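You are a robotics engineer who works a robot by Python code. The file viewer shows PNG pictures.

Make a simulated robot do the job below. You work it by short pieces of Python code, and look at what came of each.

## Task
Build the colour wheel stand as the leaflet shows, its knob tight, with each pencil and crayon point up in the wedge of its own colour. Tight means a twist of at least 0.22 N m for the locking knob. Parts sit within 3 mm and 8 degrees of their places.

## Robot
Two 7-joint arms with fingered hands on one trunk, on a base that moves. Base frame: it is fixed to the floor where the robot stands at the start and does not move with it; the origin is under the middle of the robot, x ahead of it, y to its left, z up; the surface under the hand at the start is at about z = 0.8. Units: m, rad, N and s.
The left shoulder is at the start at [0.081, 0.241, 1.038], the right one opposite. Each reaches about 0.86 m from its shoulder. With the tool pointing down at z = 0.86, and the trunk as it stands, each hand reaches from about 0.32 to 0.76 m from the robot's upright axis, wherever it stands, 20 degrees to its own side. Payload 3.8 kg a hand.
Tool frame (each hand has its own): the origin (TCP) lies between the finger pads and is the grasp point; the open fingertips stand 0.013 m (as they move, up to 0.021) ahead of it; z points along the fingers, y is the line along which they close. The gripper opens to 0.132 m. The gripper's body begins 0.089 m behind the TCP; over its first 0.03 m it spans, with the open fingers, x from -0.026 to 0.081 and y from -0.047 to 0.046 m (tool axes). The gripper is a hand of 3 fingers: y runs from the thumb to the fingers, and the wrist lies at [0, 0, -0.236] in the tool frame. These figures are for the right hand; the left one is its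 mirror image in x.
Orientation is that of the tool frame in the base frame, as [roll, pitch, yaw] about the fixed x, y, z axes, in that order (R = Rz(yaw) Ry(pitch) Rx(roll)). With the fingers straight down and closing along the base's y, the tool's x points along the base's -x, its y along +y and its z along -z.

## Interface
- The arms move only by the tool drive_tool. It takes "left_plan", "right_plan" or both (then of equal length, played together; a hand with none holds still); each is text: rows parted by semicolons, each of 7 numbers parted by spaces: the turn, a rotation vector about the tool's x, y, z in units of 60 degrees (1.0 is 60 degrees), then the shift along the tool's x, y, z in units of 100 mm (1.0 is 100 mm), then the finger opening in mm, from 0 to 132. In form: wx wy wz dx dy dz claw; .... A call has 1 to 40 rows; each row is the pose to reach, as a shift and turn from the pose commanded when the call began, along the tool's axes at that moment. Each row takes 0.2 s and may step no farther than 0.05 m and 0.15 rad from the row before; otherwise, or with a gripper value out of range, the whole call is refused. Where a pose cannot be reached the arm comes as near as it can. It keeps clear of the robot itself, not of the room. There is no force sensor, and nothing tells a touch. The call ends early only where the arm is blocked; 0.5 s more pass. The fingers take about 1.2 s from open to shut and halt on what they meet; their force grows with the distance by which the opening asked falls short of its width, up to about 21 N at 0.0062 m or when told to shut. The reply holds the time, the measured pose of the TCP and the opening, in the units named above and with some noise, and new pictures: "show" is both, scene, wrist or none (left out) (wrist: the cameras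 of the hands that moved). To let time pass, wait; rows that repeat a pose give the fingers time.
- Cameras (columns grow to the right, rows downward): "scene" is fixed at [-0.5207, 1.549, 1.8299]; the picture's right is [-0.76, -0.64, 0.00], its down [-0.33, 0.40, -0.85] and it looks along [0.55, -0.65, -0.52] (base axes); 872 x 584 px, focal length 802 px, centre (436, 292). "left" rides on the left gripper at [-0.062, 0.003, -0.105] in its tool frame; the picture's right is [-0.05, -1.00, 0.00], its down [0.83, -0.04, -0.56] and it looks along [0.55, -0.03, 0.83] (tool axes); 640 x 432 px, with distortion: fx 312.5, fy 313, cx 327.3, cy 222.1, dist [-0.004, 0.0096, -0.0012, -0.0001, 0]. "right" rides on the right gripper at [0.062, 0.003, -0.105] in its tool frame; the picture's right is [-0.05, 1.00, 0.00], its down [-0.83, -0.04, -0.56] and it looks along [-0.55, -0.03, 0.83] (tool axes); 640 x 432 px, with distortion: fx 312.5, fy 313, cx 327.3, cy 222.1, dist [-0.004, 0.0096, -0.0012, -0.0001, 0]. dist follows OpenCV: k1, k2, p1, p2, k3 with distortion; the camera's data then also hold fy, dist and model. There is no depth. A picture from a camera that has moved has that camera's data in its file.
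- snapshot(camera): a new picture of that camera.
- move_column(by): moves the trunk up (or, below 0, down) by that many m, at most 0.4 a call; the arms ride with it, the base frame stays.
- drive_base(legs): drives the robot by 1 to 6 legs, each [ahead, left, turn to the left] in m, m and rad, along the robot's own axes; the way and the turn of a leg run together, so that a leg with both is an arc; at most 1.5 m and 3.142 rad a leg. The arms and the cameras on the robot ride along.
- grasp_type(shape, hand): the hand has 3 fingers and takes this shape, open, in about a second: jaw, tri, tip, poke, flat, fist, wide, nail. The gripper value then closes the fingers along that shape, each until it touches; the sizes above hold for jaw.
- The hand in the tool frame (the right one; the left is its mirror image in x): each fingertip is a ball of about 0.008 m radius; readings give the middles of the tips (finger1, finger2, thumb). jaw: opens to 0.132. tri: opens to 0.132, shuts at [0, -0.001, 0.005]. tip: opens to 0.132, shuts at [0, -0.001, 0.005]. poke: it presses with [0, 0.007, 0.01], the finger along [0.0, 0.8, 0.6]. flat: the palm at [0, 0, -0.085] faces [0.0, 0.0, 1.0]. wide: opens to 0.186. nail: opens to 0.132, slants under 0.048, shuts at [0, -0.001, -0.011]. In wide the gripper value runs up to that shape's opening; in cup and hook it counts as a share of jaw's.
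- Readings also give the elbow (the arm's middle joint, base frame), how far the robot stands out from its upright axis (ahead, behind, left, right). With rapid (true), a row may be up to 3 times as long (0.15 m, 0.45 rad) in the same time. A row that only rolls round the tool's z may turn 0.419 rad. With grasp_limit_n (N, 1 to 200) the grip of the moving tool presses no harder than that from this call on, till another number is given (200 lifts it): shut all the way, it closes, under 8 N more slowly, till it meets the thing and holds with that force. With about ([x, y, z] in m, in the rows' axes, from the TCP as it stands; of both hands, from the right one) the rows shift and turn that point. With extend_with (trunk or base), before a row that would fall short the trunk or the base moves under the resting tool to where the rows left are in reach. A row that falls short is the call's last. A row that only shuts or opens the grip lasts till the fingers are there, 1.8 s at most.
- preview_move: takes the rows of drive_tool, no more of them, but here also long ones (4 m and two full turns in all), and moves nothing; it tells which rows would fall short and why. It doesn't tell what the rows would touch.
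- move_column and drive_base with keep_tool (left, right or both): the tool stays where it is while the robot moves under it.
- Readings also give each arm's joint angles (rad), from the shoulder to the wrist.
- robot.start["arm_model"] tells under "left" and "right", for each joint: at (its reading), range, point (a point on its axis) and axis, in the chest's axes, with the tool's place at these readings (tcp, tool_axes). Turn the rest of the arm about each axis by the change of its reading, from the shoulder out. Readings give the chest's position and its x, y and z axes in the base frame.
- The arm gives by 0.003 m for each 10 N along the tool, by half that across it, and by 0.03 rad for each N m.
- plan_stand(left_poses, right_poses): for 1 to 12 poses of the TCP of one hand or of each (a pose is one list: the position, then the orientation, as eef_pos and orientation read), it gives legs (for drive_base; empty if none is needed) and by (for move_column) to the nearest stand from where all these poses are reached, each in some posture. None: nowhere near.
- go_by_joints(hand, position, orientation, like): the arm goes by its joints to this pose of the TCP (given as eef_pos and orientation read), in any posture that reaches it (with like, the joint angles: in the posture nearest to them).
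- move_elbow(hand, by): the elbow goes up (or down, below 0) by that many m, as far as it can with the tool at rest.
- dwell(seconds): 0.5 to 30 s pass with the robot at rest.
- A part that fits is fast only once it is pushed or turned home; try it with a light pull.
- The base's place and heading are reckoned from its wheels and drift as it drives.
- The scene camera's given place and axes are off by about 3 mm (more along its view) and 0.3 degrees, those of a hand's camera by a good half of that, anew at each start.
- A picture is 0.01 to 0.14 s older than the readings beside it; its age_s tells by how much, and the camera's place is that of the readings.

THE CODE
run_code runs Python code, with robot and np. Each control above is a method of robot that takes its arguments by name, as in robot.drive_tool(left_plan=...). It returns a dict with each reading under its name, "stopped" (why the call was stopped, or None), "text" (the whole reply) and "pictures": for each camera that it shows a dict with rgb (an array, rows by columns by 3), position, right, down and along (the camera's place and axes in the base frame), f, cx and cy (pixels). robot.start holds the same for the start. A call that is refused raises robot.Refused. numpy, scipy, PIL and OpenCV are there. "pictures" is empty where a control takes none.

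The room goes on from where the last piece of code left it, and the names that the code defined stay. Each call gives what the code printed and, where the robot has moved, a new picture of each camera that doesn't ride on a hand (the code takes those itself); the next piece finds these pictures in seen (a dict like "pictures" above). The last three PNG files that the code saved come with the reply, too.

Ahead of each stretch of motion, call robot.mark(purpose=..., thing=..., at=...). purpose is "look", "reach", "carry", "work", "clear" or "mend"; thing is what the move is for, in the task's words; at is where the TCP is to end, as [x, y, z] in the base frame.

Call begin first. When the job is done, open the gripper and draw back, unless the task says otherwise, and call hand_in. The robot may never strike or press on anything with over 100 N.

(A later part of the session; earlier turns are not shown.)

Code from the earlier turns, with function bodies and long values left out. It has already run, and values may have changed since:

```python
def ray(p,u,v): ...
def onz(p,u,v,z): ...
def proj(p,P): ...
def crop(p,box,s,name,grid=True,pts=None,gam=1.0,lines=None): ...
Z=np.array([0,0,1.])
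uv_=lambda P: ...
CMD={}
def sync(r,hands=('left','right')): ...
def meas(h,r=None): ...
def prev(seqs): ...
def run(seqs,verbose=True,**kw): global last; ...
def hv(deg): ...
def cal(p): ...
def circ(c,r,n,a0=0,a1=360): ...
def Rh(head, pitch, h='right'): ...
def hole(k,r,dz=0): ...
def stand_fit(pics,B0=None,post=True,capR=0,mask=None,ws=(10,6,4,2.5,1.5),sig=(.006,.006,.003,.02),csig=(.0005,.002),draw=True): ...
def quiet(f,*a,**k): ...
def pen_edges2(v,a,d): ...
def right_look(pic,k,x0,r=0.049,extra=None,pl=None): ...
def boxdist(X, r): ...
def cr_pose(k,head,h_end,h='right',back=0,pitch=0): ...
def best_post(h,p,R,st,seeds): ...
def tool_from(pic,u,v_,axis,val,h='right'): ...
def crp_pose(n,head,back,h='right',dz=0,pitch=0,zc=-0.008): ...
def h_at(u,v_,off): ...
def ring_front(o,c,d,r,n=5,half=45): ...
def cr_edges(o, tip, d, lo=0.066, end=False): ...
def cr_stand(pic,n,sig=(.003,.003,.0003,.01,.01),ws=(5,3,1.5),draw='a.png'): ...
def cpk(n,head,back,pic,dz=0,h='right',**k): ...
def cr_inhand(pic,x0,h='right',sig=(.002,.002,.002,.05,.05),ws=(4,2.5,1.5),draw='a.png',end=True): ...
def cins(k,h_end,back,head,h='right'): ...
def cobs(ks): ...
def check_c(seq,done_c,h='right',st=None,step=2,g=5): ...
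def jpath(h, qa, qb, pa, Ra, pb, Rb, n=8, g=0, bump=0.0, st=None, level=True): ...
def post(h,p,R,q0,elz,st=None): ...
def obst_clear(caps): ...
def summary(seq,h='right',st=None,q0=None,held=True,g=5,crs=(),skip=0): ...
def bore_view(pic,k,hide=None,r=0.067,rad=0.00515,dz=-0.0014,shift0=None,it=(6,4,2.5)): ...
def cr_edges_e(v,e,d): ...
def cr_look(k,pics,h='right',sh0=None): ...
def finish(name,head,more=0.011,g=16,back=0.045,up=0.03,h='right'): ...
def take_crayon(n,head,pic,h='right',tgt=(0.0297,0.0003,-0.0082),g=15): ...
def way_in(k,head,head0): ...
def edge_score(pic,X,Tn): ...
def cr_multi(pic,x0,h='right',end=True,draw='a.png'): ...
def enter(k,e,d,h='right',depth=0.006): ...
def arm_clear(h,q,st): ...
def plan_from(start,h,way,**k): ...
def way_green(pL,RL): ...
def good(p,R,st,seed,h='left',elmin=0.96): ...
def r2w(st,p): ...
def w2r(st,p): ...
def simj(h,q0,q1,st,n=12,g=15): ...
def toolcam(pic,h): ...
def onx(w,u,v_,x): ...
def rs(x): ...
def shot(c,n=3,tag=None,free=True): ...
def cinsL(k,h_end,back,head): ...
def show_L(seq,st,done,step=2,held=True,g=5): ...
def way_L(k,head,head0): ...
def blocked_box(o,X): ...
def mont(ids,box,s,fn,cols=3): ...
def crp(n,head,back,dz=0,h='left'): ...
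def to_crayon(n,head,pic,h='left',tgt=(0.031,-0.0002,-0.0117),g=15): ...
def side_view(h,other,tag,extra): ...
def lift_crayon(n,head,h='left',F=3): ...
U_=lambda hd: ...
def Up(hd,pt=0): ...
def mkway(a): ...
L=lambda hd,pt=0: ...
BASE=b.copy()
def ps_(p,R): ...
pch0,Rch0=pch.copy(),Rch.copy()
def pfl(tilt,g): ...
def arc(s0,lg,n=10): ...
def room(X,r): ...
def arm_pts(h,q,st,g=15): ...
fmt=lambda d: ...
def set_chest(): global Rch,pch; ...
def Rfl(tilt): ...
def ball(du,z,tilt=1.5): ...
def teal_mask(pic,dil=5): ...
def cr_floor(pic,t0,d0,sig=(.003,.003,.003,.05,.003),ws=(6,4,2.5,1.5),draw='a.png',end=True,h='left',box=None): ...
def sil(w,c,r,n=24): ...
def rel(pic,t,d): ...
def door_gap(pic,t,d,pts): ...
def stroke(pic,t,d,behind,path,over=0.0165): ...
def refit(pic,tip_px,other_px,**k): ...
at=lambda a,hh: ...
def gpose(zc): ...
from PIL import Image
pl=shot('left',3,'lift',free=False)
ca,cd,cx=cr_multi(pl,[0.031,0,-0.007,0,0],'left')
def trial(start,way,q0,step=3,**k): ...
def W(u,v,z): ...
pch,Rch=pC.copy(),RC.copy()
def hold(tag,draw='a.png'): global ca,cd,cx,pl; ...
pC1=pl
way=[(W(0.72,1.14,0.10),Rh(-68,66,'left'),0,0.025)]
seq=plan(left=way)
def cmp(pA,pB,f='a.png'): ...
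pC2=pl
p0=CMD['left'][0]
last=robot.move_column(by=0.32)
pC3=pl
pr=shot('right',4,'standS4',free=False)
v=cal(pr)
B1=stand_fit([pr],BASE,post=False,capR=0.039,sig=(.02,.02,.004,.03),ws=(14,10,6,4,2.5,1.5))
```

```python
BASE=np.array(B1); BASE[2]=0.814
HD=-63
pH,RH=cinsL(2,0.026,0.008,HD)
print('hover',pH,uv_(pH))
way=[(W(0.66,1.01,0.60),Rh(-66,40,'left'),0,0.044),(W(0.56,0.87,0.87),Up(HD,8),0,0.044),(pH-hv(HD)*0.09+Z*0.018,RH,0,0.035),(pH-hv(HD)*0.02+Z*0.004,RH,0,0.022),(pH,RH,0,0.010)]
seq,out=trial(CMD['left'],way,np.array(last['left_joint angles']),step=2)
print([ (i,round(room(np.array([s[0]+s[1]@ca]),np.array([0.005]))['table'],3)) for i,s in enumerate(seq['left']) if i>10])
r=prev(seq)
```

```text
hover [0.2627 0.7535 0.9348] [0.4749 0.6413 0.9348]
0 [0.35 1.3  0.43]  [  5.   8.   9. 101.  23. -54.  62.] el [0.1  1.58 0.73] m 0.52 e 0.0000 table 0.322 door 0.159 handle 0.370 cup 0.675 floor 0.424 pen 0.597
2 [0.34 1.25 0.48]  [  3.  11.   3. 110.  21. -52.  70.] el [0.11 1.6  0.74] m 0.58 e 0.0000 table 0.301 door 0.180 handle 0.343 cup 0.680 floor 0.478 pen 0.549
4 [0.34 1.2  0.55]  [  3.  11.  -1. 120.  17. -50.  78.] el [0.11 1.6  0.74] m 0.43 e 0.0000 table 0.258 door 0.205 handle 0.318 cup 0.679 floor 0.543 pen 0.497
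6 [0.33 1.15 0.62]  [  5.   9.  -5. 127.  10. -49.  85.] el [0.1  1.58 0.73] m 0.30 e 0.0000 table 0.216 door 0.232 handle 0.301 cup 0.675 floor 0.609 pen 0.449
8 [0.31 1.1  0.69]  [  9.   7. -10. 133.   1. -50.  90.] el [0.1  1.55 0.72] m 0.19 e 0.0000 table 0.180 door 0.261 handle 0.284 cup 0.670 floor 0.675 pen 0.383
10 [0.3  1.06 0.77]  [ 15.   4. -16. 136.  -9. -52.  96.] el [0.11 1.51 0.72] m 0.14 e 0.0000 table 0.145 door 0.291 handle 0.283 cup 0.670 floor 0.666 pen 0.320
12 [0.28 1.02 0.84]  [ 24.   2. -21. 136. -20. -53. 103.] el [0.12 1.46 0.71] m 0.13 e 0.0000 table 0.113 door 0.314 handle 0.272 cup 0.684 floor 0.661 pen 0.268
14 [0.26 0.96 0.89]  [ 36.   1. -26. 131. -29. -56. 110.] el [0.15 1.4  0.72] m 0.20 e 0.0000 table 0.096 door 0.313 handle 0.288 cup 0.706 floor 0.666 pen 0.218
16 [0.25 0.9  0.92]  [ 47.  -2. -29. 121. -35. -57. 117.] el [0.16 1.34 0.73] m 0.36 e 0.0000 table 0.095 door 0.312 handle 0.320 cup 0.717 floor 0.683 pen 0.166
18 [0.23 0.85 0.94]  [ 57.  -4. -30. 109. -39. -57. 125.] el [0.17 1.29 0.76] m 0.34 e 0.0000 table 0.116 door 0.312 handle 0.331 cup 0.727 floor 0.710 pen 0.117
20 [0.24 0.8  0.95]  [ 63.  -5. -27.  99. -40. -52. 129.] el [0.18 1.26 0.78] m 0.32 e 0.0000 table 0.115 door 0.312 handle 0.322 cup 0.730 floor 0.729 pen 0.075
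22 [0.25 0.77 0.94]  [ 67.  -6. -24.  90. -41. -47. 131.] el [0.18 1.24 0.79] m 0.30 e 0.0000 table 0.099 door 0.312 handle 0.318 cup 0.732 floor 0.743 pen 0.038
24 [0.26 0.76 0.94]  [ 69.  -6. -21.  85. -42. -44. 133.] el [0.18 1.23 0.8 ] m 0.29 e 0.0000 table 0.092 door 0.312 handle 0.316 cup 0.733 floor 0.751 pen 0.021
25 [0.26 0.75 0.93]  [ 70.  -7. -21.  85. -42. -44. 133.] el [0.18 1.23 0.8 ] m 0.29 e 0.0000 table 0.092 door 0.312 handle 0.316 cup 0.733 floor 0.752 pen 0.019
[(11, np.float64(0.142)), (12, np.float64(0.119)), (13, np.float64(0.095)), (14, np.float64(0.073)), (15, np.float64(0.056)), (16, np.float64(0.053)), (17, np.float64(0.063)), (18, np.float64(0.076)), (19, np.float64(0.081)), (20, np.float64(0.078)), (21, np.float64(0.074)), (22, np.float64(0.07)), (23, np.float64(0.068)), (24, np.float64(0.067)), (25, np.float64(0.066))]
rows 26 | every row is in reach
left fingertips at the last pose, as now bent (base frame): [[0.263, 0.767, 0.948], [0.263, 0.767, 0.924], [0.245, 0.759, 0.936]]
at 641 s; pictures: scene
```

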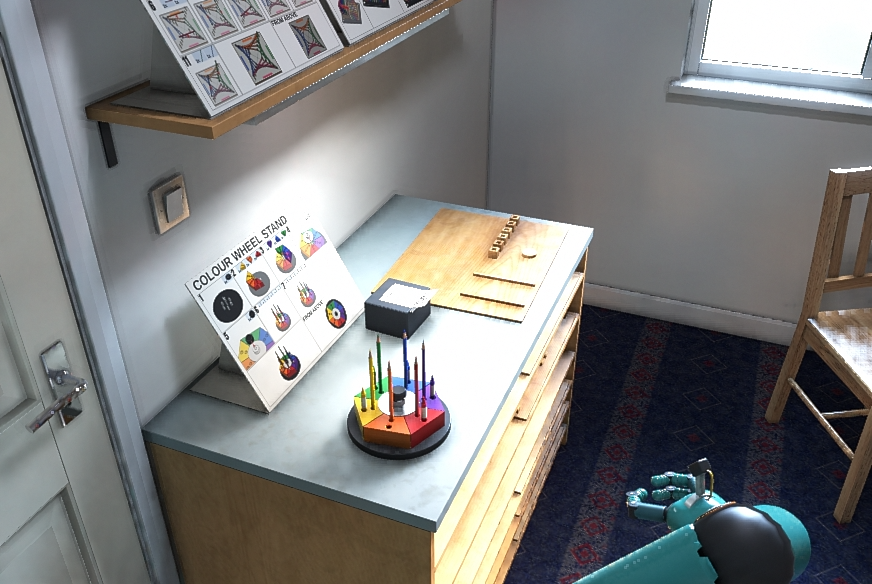

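```python
robot.mark(purpose='carry',thing='orange crayon',at=[float(x) for x in pH])
run(seq); hold('ohover',None); cmp(pC3,pl)
Image.fromarray(pl['rgb']).resize((1280,864),Image.LANCZOS).save('b.png')
```

```text
left t=647.0 pos [0.2583 0.7542 0.9371] err mm [-4.4  0.7  2.3] rot deg [-0.01 -0.05 -0.54] grip 0.0024 q [ 68.  -9. -19.  85. -42. -42. 130.]
crayon in hand: tip 30.7 y -0.61 z -4.24 yaw -0.09 pitch -1.14 end [59.3 -0.5 -5.4] 50 0.33
0.0024 [[-12.0, 8.7, -11.7], [11.8, 9.1, -11.1], [-0.1, -10.8, -11.5]] elbow [0.1661, 1.2324, 0.8017]
at 647 s; pictures: scene, a.png, b.png
```

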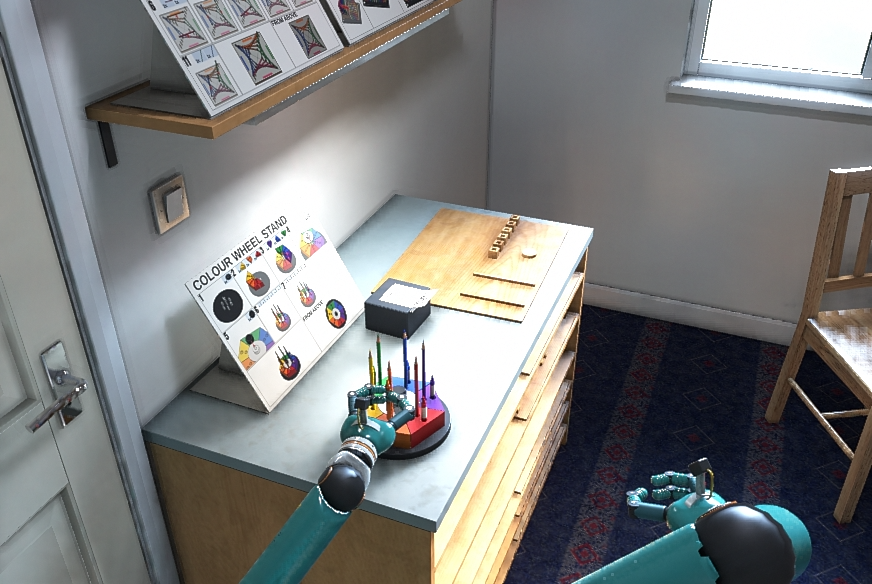

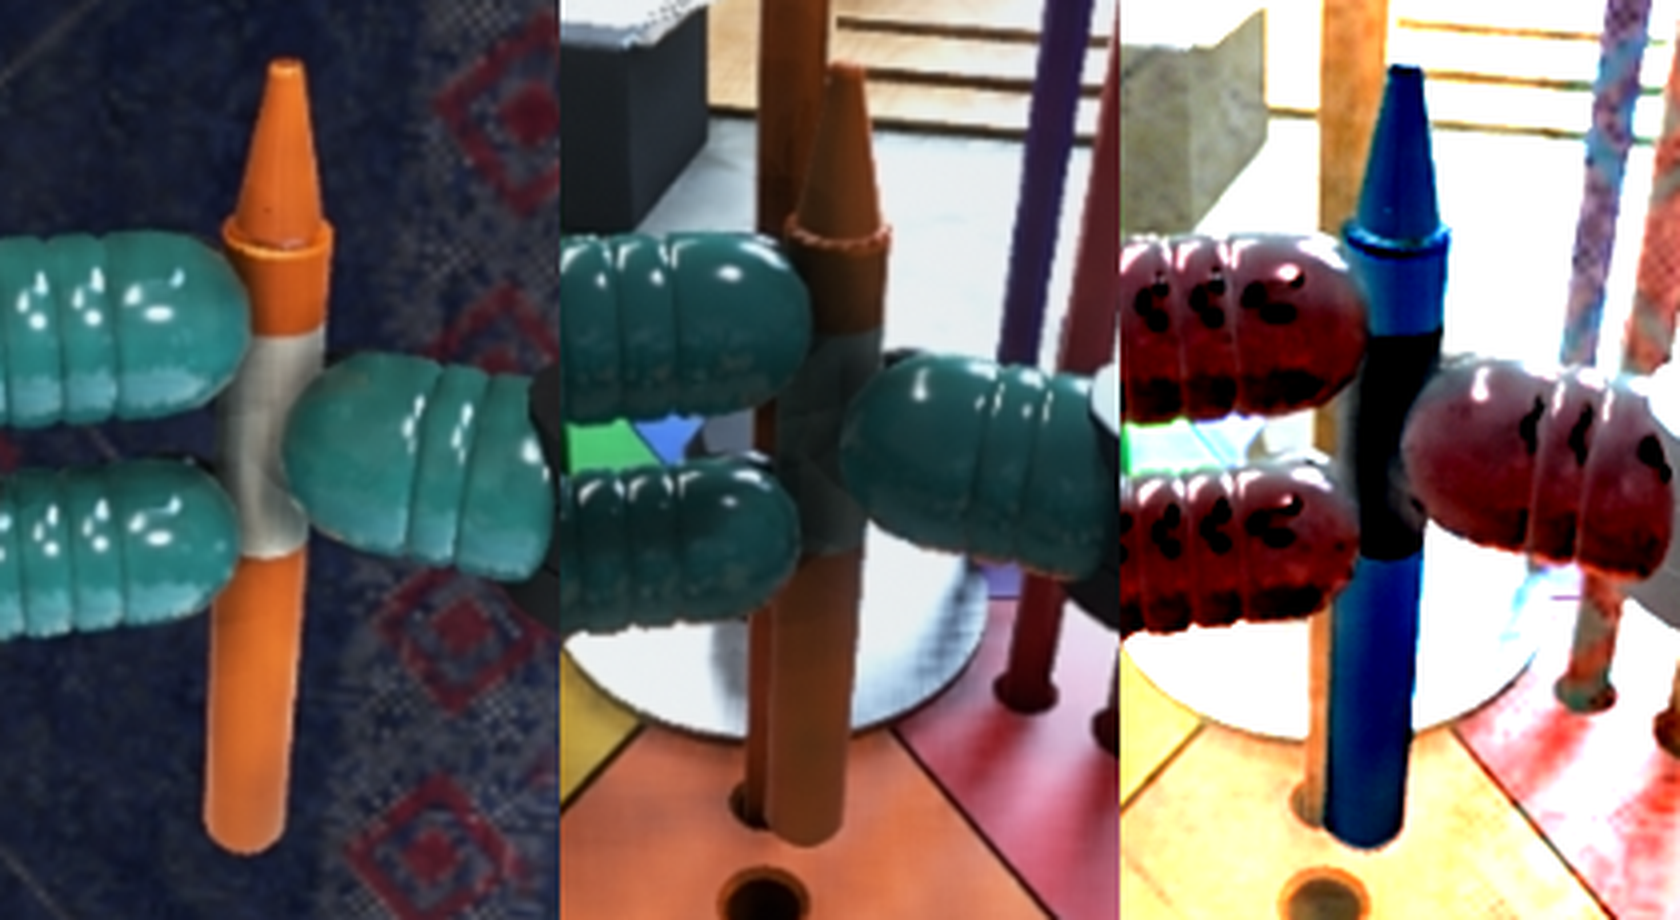

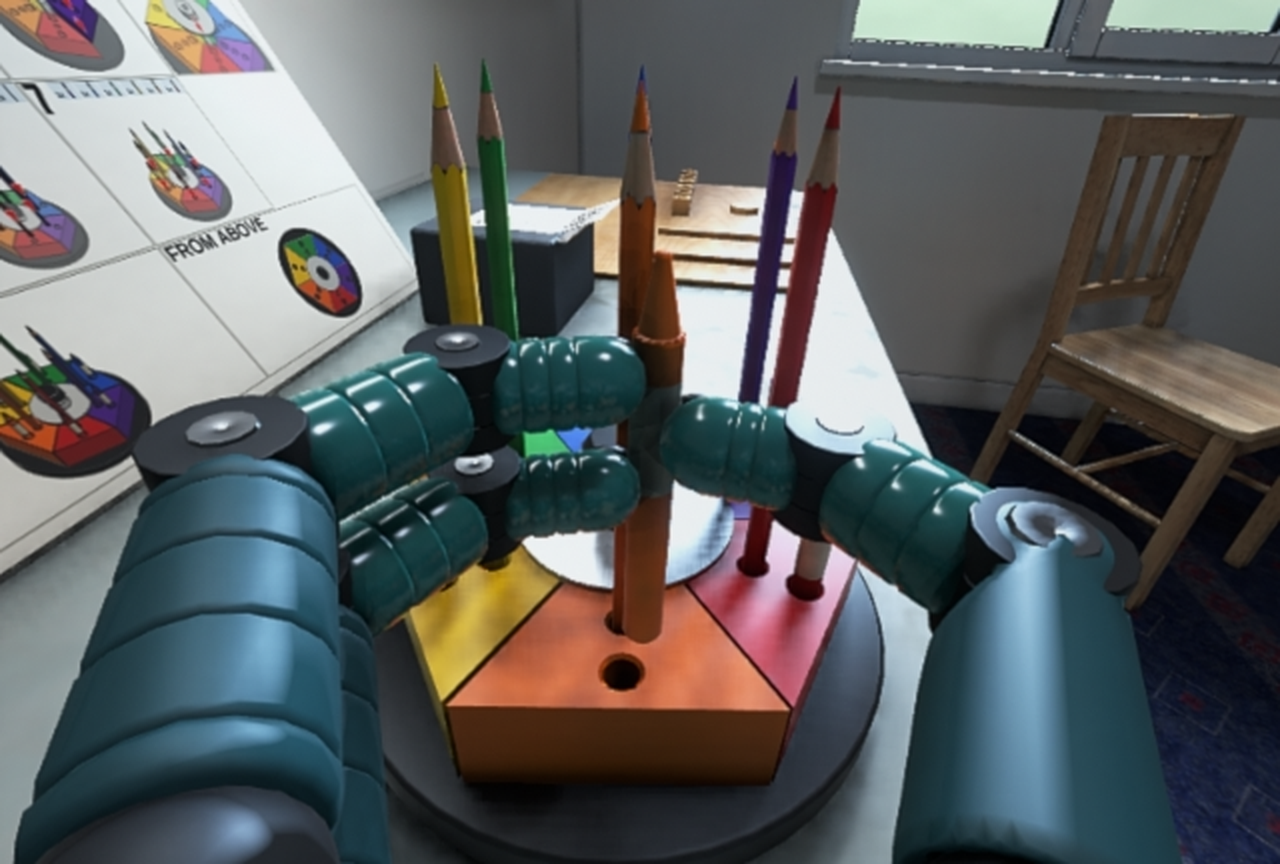

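```python
pHv=pl
BR=BASE.copy()
BL=stand_fit([pl],BASE,post=False,capR=0.039,sig=(.008,.008,.004,.03),ws=(14,10,6,4,2.5,1.5))
pr=shot('right',8,'side1',free=False)
crop(pr,(120,0,200,60),14,'b.png')
```

```text
stand [0.2947 0.694  0.8186] yaw -2.79 80 0.69 0.21 cam [[-0.     -0.     -0.     -0.0153  0.0005 -0.0009]]
at 647 s; pictures: a.png, b.png
```

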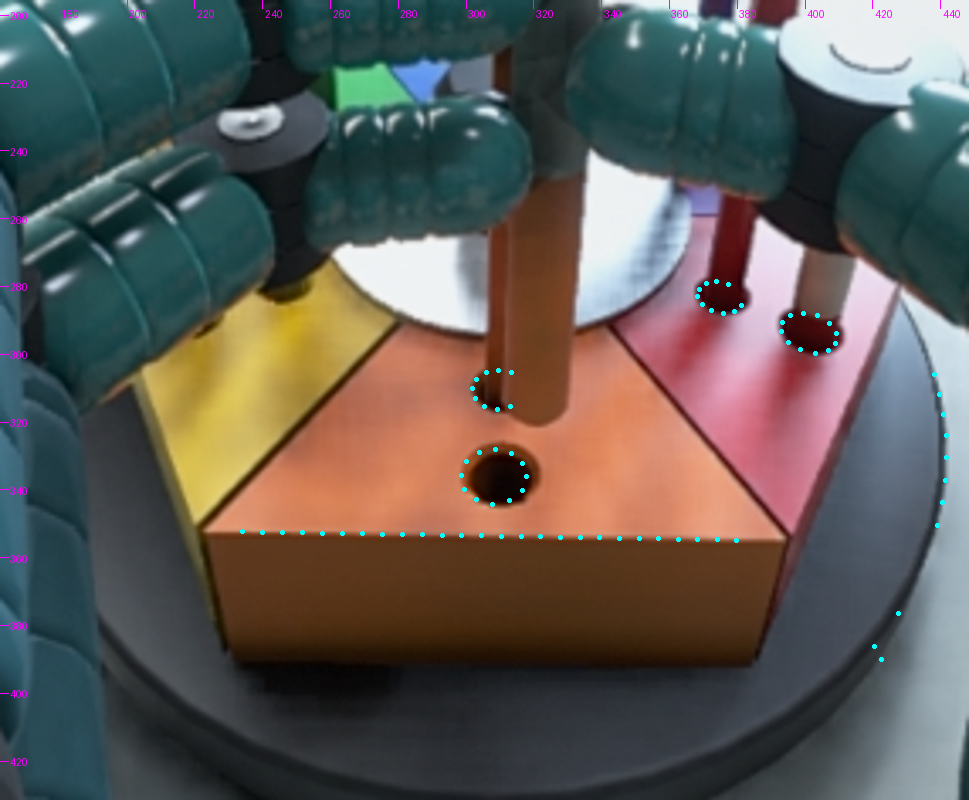

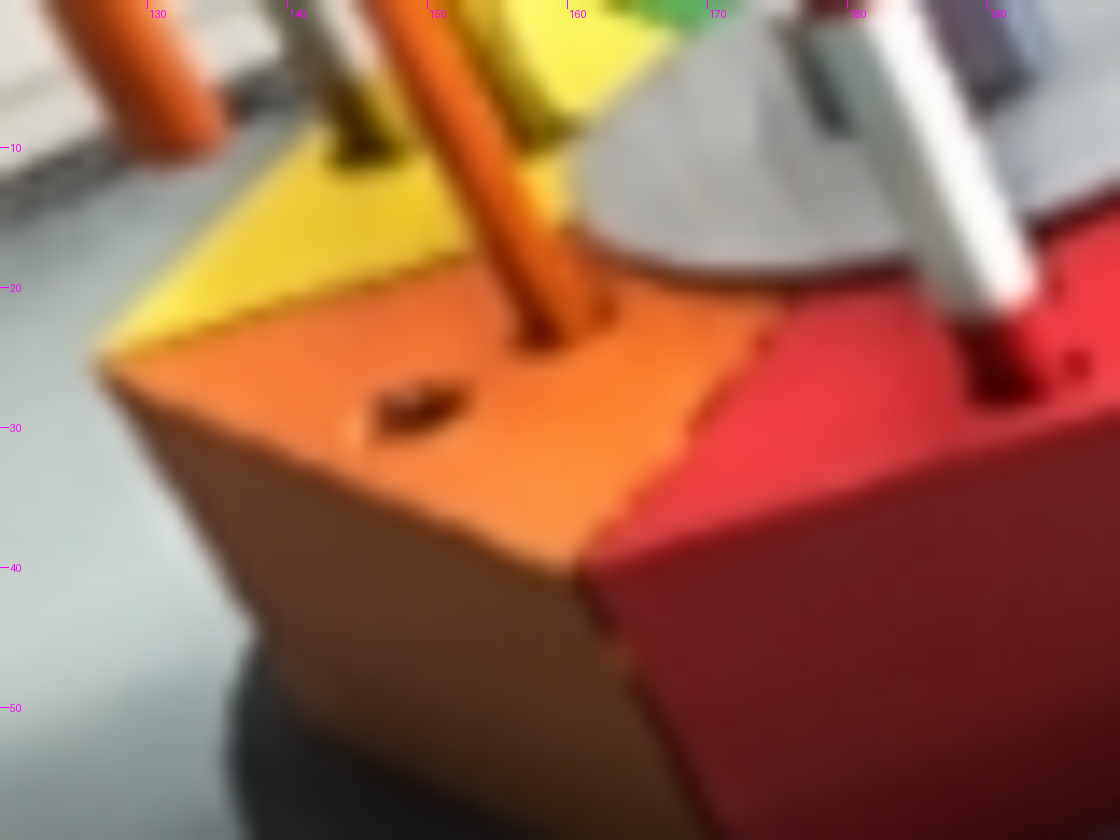

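```python
v=cal(pHv)
crop(pHv,(285,295,345,360),14,'b.png')
for z in (0.846,0.849,0.852,0.855):
    a,b=onz(v,222.3,352.0,z),onz(v,394.8,354.5,z); c=onz(v,310.2,335.4,z); l,r_=onz(v,298.6,335.4,z),onz(v,321.6,335.6,z)
    rp,rc=onz(v,375.8,283.2,z),onz(v,401.8,293.4,z)
    print(z,'edge %.4f'%np.linalg.norm(a-b),'hole',c.round(4),'dia %.4f'%np.linalg.norm(l-r_),'to red crayon hole %.4f'%np.linalg.norm(c-rc),'red pair %.4f'%np.linalg.norm(rp-rc),'yaw %.2f'%np.degrees(np.arctan2(*(b-a)[1::-1])))
```

```text
0.846 edge 0.0929 hole [0.2648 0.7497 0.846 ] dia 0.0131 to red crayon hole 0.0695 red pair 0.0186 yaw -152.66
0.849 edge 0.0910 hole [0.2637 0.7517 0.849 ] dia 0.0128 to red crayon hole 0.0681 red pair 0.0182 yaw -152.66
0.852 edge 0.0892 hole [0.2627 0.7537 0.852 ] dia 0.0126 to red crayon hole 0.0667 red pair 0.0179 yaw -152.66
0.855 edge 0.0873 hole [0.2616 0.7558 0.855 ] dia 0.0123 to red crayon hole 0.0653 red pair 0.0175 yaw -152.66
at 647 s; pictures: b.png
```

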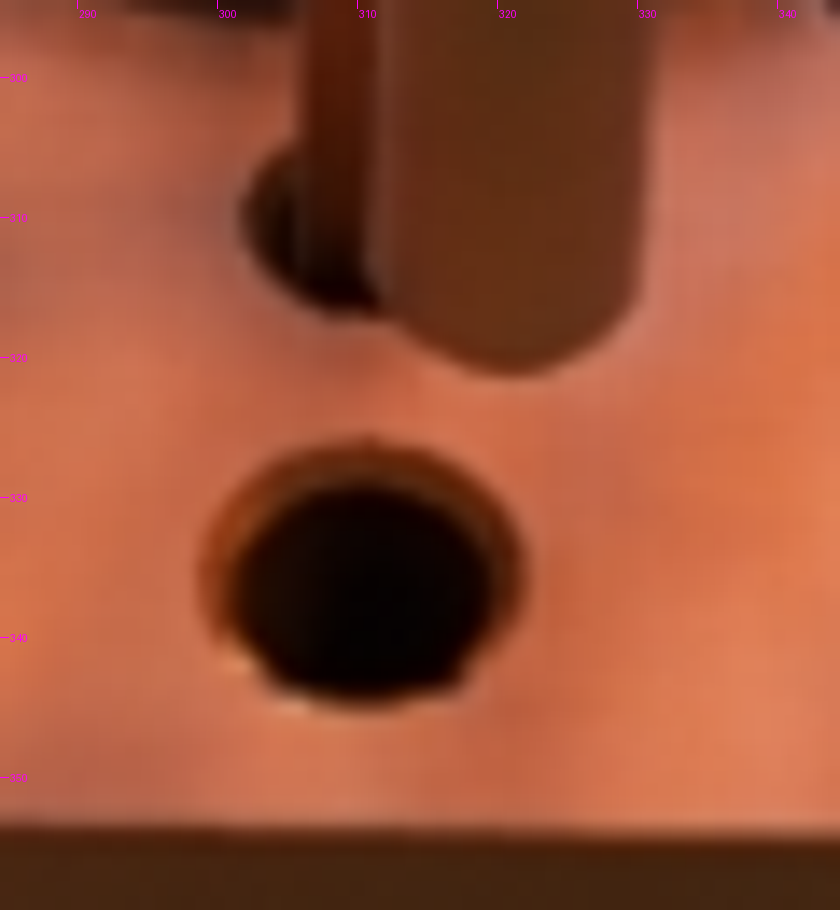

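```python
B0=np.array([0.2936,0.6939,0.815,np.radians(-2.66)])
BL=stand_fit([pHv],B0,post=False,capR=0.039,sig=(.002,.002,.002,.01),ws=(2.5,1.5))
BASE=np.array(BL); print('hole',hole(2,0.067), 'by rim',onz(cal(pHv),310.2,335.4,hole(2,0.067)[2]))
P,R=meas('left',pHv['st'])
caA,cdA,cxA=quiet(cr_inhand,pC3,[0.0318,-0.00066,-0.0063,0,-0.015],'left',ws=(1.5,1.5),draw=None)
caB,cdB,cxB=ca.copy(),cd.copy(),cx.copy()
f_=hv(HD); l_=np.cross(Z,f_)
for a_,d_ in ((caA,cdA),(caB,cdB)):
    e=P+R@a_; d=R@d_; o=e-hole(2,0.067); print('fwd %.1f left %.1f up %.1f'%(o@f_*1e3,o@l_*1e3,o[2]*1e3),'lean fwd %.2f left %.2f'%(np.degrees(d@f_),np.degrees(d@l_)))
# side view: fit the stand in the right picture, shift it onto the left's estimate, and draw the crayon
import shutil; shutil.copy('a.png','c.png')
BR=stand_fit([pr],BASE,post=False,capR=0.039,sig=(.006,.006,.004,.005),ws=(4,2.5,1.5),csig=(1e-5,1e-5),draw=False)
vr=cal(pr); sh=BR[:3]-BASE[:3]; print('shift',sh)
pts=[]
for a_,d_ in ((caA,cdA),):
    e=P+R@a_+sh; d=R@d_; o=vr['position']; s=np.cross(d,e-o); s/=np.linalg.norm(s)
    pts+= [e+d*t+s*0.0046*k for t in np.arange(0,0.02,0.002) for k in (-1,1)]+list(circ(e,0.0046,12)[0])
pts+=list(circ(hole(2,0.067)+sh,0.0063,16)[0])
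crop(pr,(118,0,168,40),22,'b.png',pts=proj(vr,np.array(pts)))
```

```text
stand [0.294  0.693  0.8158] yaw -2.79 75 0.59 0.18 cam [[ 0.     -0.0001  0.     -0.0098  0.0007 -0.001 ]]
hole [0.2634 0.7525 0.8523] by rim [0.2626 0.7539 0.8523]
fwd -9.9 left -4.9 up 26.3 lean fwd -0.07 left 0.00
fwd -8.2 left -4.8 up 25.2 lean fwd 0.19 left -0.08
stand [0.2926 0.691  0.8146] yaw -2.65 325 0.5 0.27 cam [[ 0.  0.  0.  0.  0. -0.]]
shift [-0.0014 -0.0019 -0.0012]
at 647 s; pictures: a.png, c.png, b.png
```

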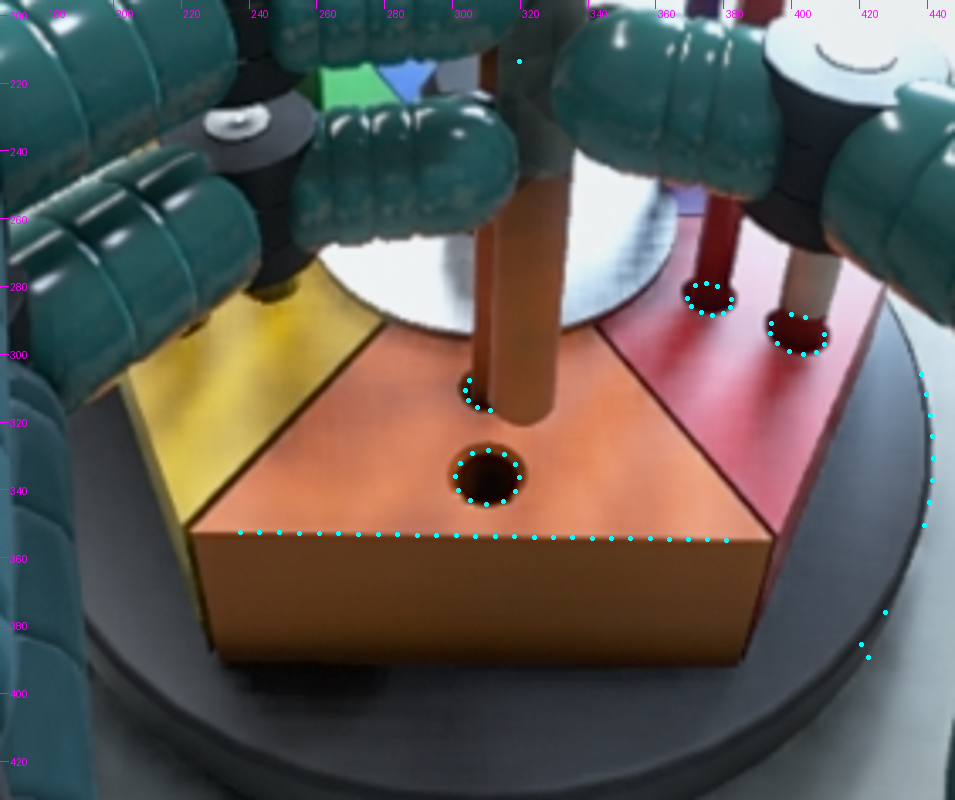

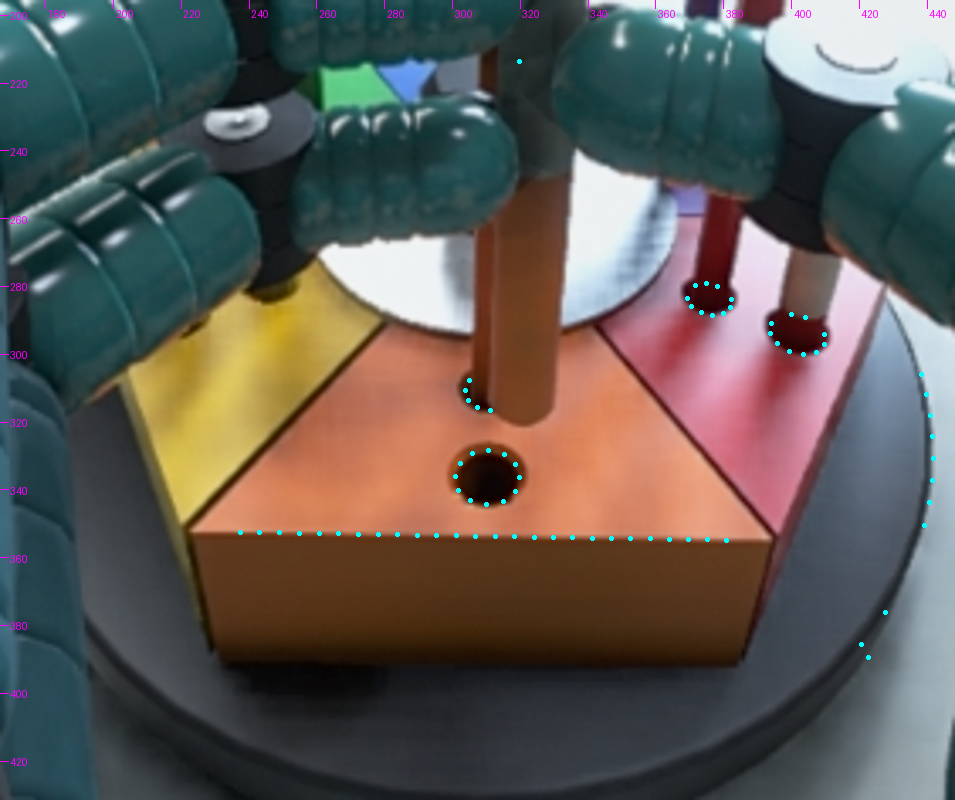

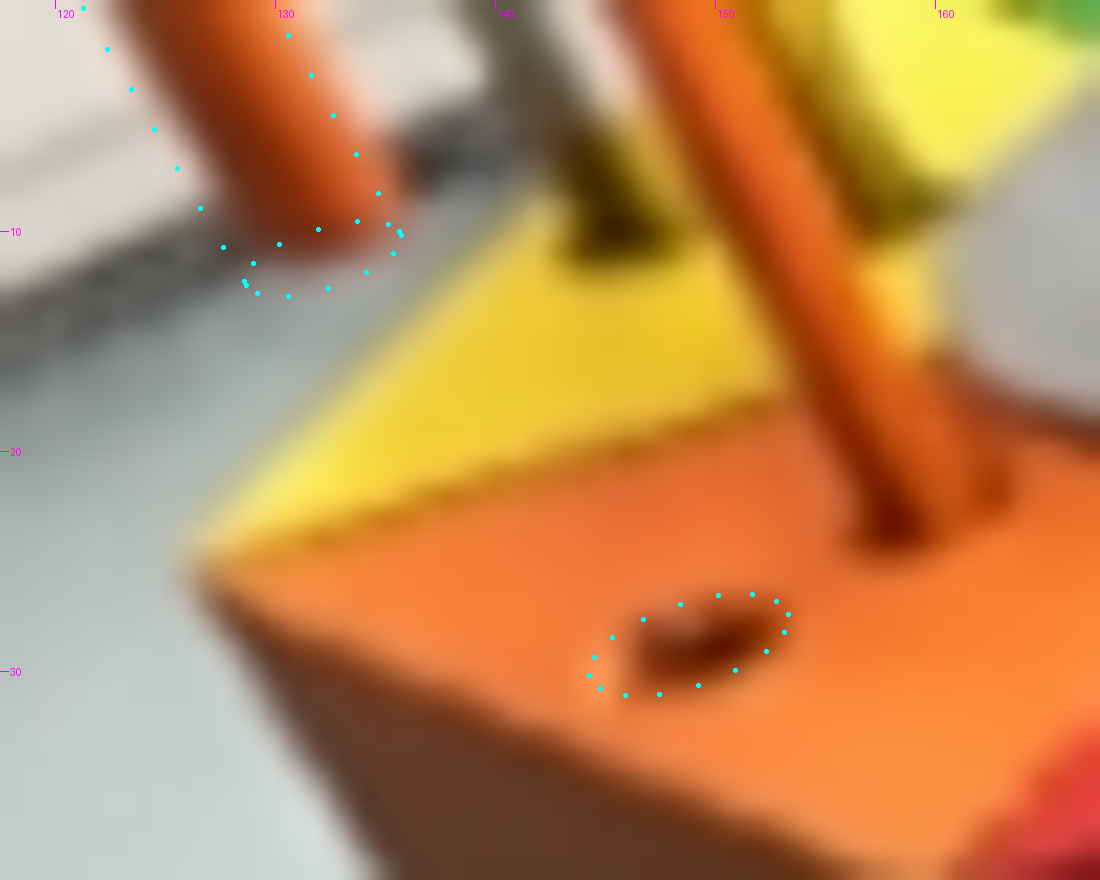

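```python
Hrim=onz(cal(pHv),310.2,335.4,0.852)
BASE[:3]+=Hrim-hole(2,0.067)
p0,R0_,_=CMD['left']; dl=f_*0.0078+l_*0.0048
robot.mark(purpose='carry',thing='orange crayon',at=[float(x) for x in p0+dl-Z*0.021])
run({'left':[(p0+dl*a-Z*b,R0_,0) for a,b in ((0.45,0.004),(0.85,0.011),(1,0.017),(1,0.021))]})
hold('oh2',None); pH2=pl
pr2=shot('right',8,'side2',free=False)
P,R=meas('left',pl['st']); v=cal(pl)
for a_,d_ in ((caA,cdA),(caB,cdB)):
    e=P+R@a_; d=R@d_; o=e-hole(2,0.067); print('fwd %.1f left %.1f up %.1f'%(o@f_*1e3,o@l_*1e3,o[2]*1e3),'lean fwd %.2f left %.2f'%(np.degrees(d@f_),np.degrees(d@l_)))
crop(pl,(295,290,350,345),16,'a.png',pts=proj(v,circ(hole(2,0.067),0.0063,20)[0]))
crop(pr2,(122,0,172,40),22,'b.png')
```

```text
left t=648.0 pos [0.2681 0.7491 0.9142] err mm [-2.4  0.3  0.4] rot deg [-0.16 -0.12 -0.48] grip 0.0024 q [ 67.  -8. -18.  82. -44. -38. 132.]
crayon in hand: tip 30.2 y -0.66 z -3.39 yaw 0.02 pitch -1.67 end [59.8 -0.7 -5.1] 49 0.45
0.0024 [[-12.0, 8.7, -11.7], [11.8, 9.1, -11.1], [-0.1, -10.8, -11.5]] elbow [0.1653, 1.2384, 0.7973]
fwd 0.9 left 3.0 up 4.3 lean fwd -0.22 left -0.07
fwd 2.7 left 3.1 up 3.3 lean fwd 0.05 left -0.15
at 648 s; pictures: scene, a.png, b.png
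```

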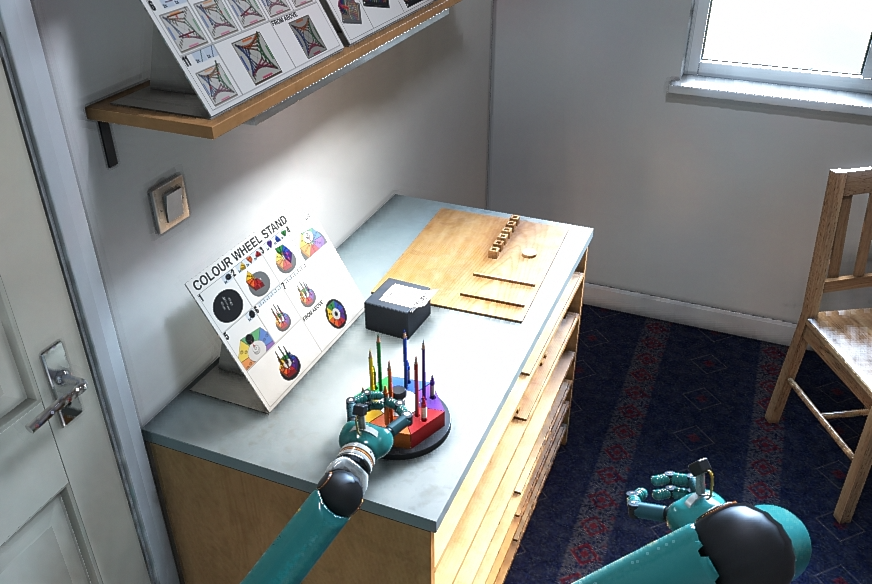

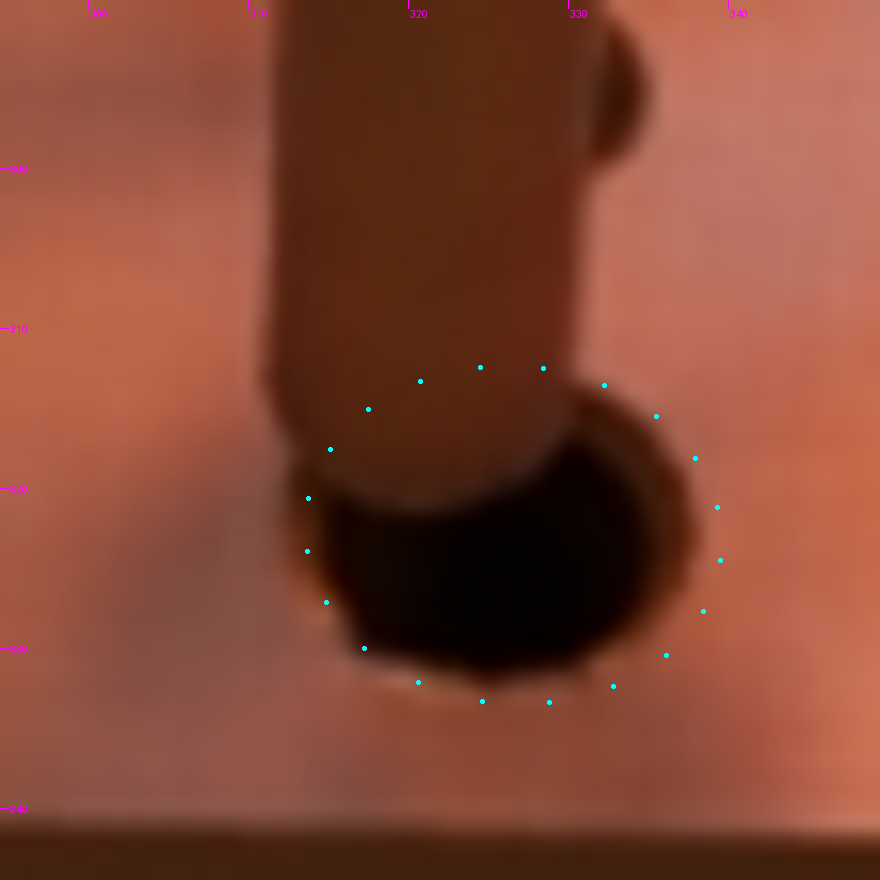

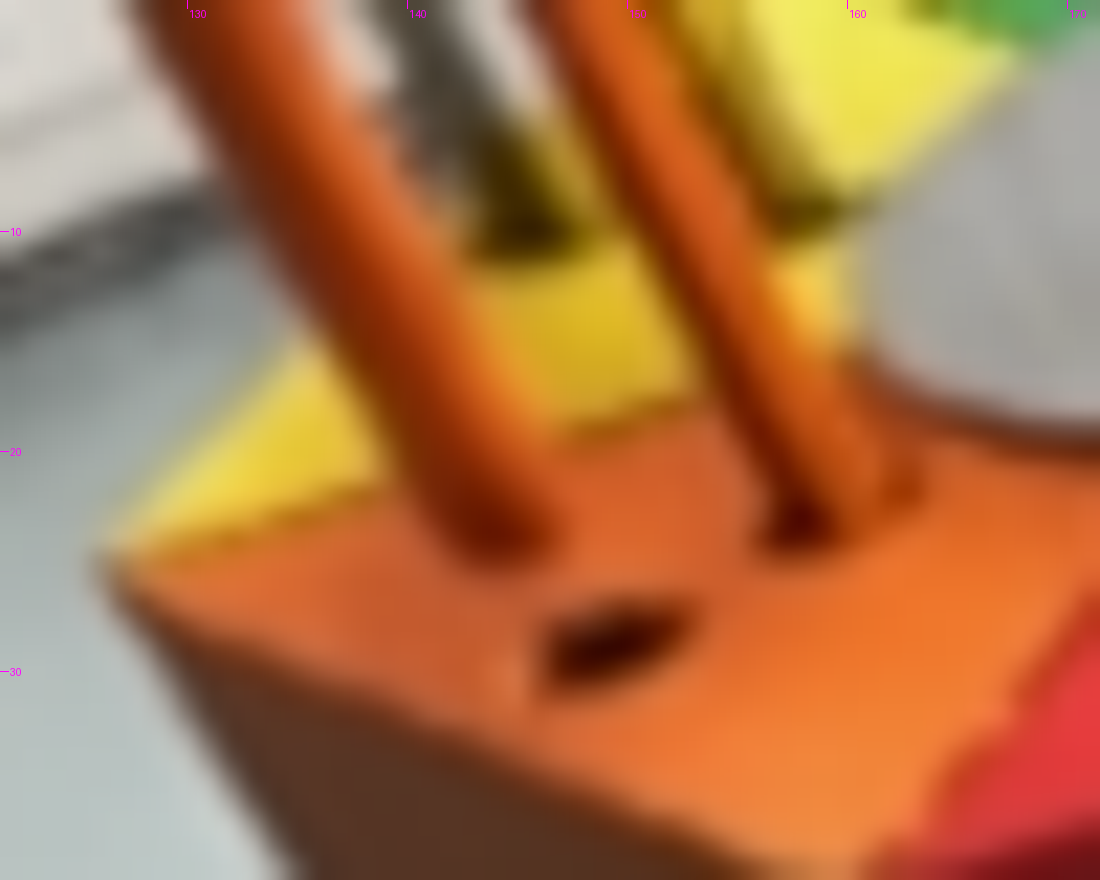

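```python
from scipy.ndimage import map_coordinates
def shift_to(v,X,uv):
    v=dict(v); v.pop('st',None)
    for _ in range(3):
        c=proj(v,X)[0]; J=np.stack([(proj(v,X+a*1e-3)[0]-c)*1e3 for a in np.eye(3)],1); v['position']=v['position']-np.linalg.pinv(J)@(np.array(uv)-c)
    return v
H=hole(2,0.067)
BR2=stand_fit([pr2],BR,post=False,capR=0.039,sig=(.006,.006,.004,.005),ws=(2.5,1.5),csig=(1e-5,1e-5),draw=False)
sv=BASE.copy(); BASE=np.array(BR2); hr=proj(cal(pr2),hole(2,0.067))[0]; hp=proj(cal(pr2),hole(2,0.049))[0]; BASE=sv
print('hole px in right',hr,'pencil hole',hp)
vl=shift_to(cal(pH2),H,(325.25,322.6)); vr=shift_to(cal(pr2),H,hr)
# row profiles in the right picture (blue channel is low on the crayon)
im=pr2['rgb'].astype(float)
for row in (0,2,4,6,9,12,14):
    print(row,[ (u,int(im[row,u,0]),int(im[row,u,1]),int(im[row,u,2])) for u in range(int(125+row*0.6),int(139+row*0.6))])
```

```text
stand [0.2928 0.691  0.8145] yaw -2.56 325 0.51 0.28 cam [[-0. -0.  0.  0.  0. -0.]]
hole px in right [148.9127  28.852 ] pencil hole [159.6273  22.9711]
0 [(125, 214, 210, 202), (126, 211, 203, 194), (127, 170, 152, 140), (128, 112, 78, 62), (129, 93, 42, 20), (130, 105, 40, 13), (131, 120, 43, 10), (132, 147, 55, 15), (133, 176, 72, 25), (134, 197, 92, 46), (135, 212, 126, 89), (136, 216, 162, 136), (137, 201, 175, 158), (138, 154, 142, 128)]
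2 [(126, 214, 208, 200), (127, 208, 196, 187), (128, 162, 138, 126), (129, 112, 71, 54), (130, 98, 42, 19), (131, 108, 39, 11), (132, 125, 42, 7), (133, 154, 57, 14), (134, 181, 75, 26), (135, 196, 95, 48), (136, 215, 136, 98), (137, 227, 180, 153), (138, 212, 189, 171), (139, 170, 157, 144)]
4 [(127, 192, 186, 177), (128, 198, 187, 177), (129, 184, 161, 150), (130, 128, 90, 74), (131, 98, 43, 22), (132, 108, 39, 11), (133, 126, 43, 7), (134, 154, 56, 12), (135, 184, 78, 26), (136, 206, 105, 52), (137, 218, 137, 92), (138, 196, 142, 111), (139, 150, 120, 101), (140, 97, 81, 68)]
6 [(128, 206, 202, 192), (129, 207, 198, 188), (130, 191, 171, 161), (131, 132, 96, 82), (132, 100, 46, 26), (133, 107, 40, 12), (134, 122, 41, 5), (135, 150, 55, 10), (136, 186, 79, 24), (137, 207, 100, 43), (138, 207, 114, 64), (139, 184, 118, 83), (140, 130, 92, 72), (141, 89, 70, 55)]
9 [(130, 76, 73, 68), (131, 87, 77, 71), (132, 95, 72, 62), (133, 95, 54, 38), (134, 100, 42, 19), (135, 112, 39, 9), (136, 130, 42, 4), (137, 160, 58, 11), (138, 192, 81, 26), (139, 210, 103, 47), (140, 204, 116, 66), (141, 170, 110, 66), (142, 153, 114, 71), (143, 119, 91, 46)]
12 [(132, 135, 136, 133), (133, 135, 125, 119), (134, 123, 94, 83), (135, 107, 57, 39), (136, 110, 41, 16), (137, 122, 40, 8), (138, 140, 44, 4), (139, 166, 60, 12), (140, 192, 80, 24), (141, 202, 97, 34), (142, 195, 108, 38), (143, 176, 114, 35), (144, 162, 118, 31), (145, 155, 119, 26)]
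14 [(133, 145, 147, 142), (134, 154, 146, 134), (135, 152, 125, 104), (136, 126, 76, 47), (137, 114, 45, 10), (138, 124, 42, 5), (139, 138, 44, 4), (140, 162, 58, 11), (141, 184, 74, 18), (142, 200, 95, 26), (143, 214, 126, 39), (144, 218, 152, 44), (145, 214, 164, 41), (146, 213, 171, 37)]
at 648 s; pictures: none, as the robot has not moved
```

```python
from scipy.optimize import least_squares
rows_=np.array([0,2,4,6,9,12,14.]); us_=np.array([131.55,132.35,133.6,134.8,136.85,138.3,139.4])
def solve(vl,vr,cl,rows_,us_,bot=None,tilt=0.005):
    def res(x):
        e=H+f_*x[0]+l_*x[1]+Z*x[2]; d=Z+f_*x[3]+l_*x[4]
        r=list((proj(vl,e)[0]-cl)/0.4)
        L=proj(vr,np.array([e+d*t for t in np.linspace(-0.01,0.06,15)]))[::-1]; r+=list((np.interp(rows_,L[:,1],L[:,0])-us_)/0.3)
        if bot is not None: r.append((proj(vr,circ(e,0.0046,24)[0])[:,1].max()-bot)/0.6)
        return np.r_[r,x[3]/tilt,x[4]/tilt]
    s=least_squares(res,[0,0.002,0.005,0,0],x_scale=[1e-3]*3+[1e-2]*2); print('fwd %.2f left %.2f up %.2f'%tuple(s.x[:3]*1e3),np.degrees(s.x[3:]).round(2),s.fun.round(1)); return s.x
x=solve(vl,vr,(320.7,313.85),rows_,us_)
x=solve(vl,vr,(320.7,313.85),rows_,us_,25.3)
x=solve(vl,vr,(320.7,313.85),rows_,us_,25.3,0.02)
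# left camera alone, for assumed depths of the crayon in the hand
P,R=meas('left',pH2['st']); o=cal(pH2)['position']
for nm,a_ in (('A',caA),('B',caB)):
    e=P+R@a_; rng=np.linalg.norm(e-o); oo,dd=ray(vl,320.7,313.85); dd=dd/np.linalg.norm(dd); q=oo+dd*rng-H; print(nm,'range %.4f'%rng,'fwd %.2f left %.2f up %.2f'%(q@f_*1e3,q@l_*1e3,q[2]*1e3))
print('hole range',np.linalg.norm(H-o),' px dia hole',np.ptp(proj(vl,circ(H,0.0063,60)[0])[:,0]))
e=H+f_*x[0]+l_*x[1]+Z*x[2]
print('px dia butt',np.ptp(proj(vl,circ(e,0.0046,60)[0]),axis=0))
# the wedge's top corners give the range of the hole
crop(pH2,(225,325,430,360),6,'a.png')
```

```text
fwd -0.66 left 2.45 up 6.87 [-0.04  0.02] [-0.   0.  -0.2  0.9  0.5  0.2 -1.  -0.2 -0.2 -0.1  0.1]
fwd -0.65 left 2.45 up 6.80 [-0.06  0.02] [-0.   0.2 -0.2  0.9  0.5  0.2 -1.  -0.2 -0.1 -0.5 -0.2  0.1]
fwd -0.48 left 2.45 up 6.62 [-0.49  0.18] [-0.   0.1 -0.4  0.8  0.4  0.2 -0.9 -0.1  0.1 -0.4 -0.4  0.2]
A range 0.1558 fwd 1.28 left 2.38 up 4.64
B range 0.1577 fwd 2.54 left 2.34 up 3.19
hole range 0.15857854713864072  px dia hole 26.04027803913067
px dia butt [19.5415 15.398 ]
at 648 s; pictures: a.png
```

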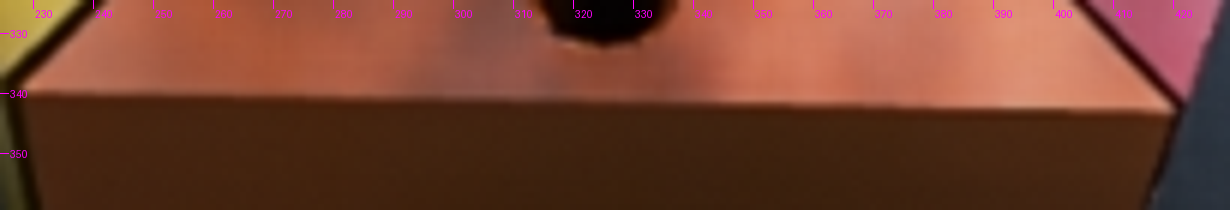

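```python
p0,R0_,_=CMD['left']; dl=-l_*0.0023+f_*0.0002
robot.mark(purpose='carry',thing='orange crayon',at=[float(x) for x in p0+dl-Z*0.003])
run({'left':[(p0+dl*a-Z*b,R0_,0) for a,b in ((0.9,0.001),(1,0.0028))]})
hold('oh3',None); pH3=pl
pr3=shot('right',8,'side3',free=False)
v=cal(pl)
crop(pl,(295,290,350,345),16,'a.png',gam=0.7)
crop(pr3,(122,0,172,40),22,'b.png')
import cv2
def shift_px(pa,pb,box):
    A=cv2.cvtColor(pa['rgb'][box[1]:box[3],box[0]:box[2]].astype(np.float32),cv2.COLOR_RGB2GRAY); B=cv2.cvtColor(pb['rgb'][box[1]:box[3],box[0]:box[2]].astype(np.float32),cv2.COLOR_RGB2GRAY)
    M=np.eye(2,3,dtype=np.float32); cc,M=cv2.findTransformECC(A,B,M,cv2.MOTION_TRANSLATION,(3,100,1e-6),None,1); return M[:,2],cc
print('stand in right',shift_px(pr2,pr3,(155,5,230,60)),'crayon in right',shift_px(pr2,pr3,(122,0,139,7)))
```

```text
left t=648.8 pos [0.2663 0.7472 0.9125] err mm [-2.3 -0.4  1.5] rot deg [-0.1  -0.11 -0.48] grip 0.0024 q [ 67.  -9. -18.  81. -45. -37. 133.]
crayon in hand: tip 30.3 y -0.68 z -3.49 yaw -0.06 pitch -1.65 end [59.7 -0.6 -5.2] 49 0.33
0.0024 [[-12.0, 8.7, -11.7], [11.8, 9.1, -11.1], [-0.1, -10.8, -11.5]] elbow [0.1644, 1.2367, 0.798]
stand in right (array([0.0338, 0.0067], dtype=float32), 0.9990742343367921) crayon in right (array([2.1751, 1.1292], dtype=float32), 0.9514314944222886)
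at 649 s; pictures: scene, a.png, b.png
```

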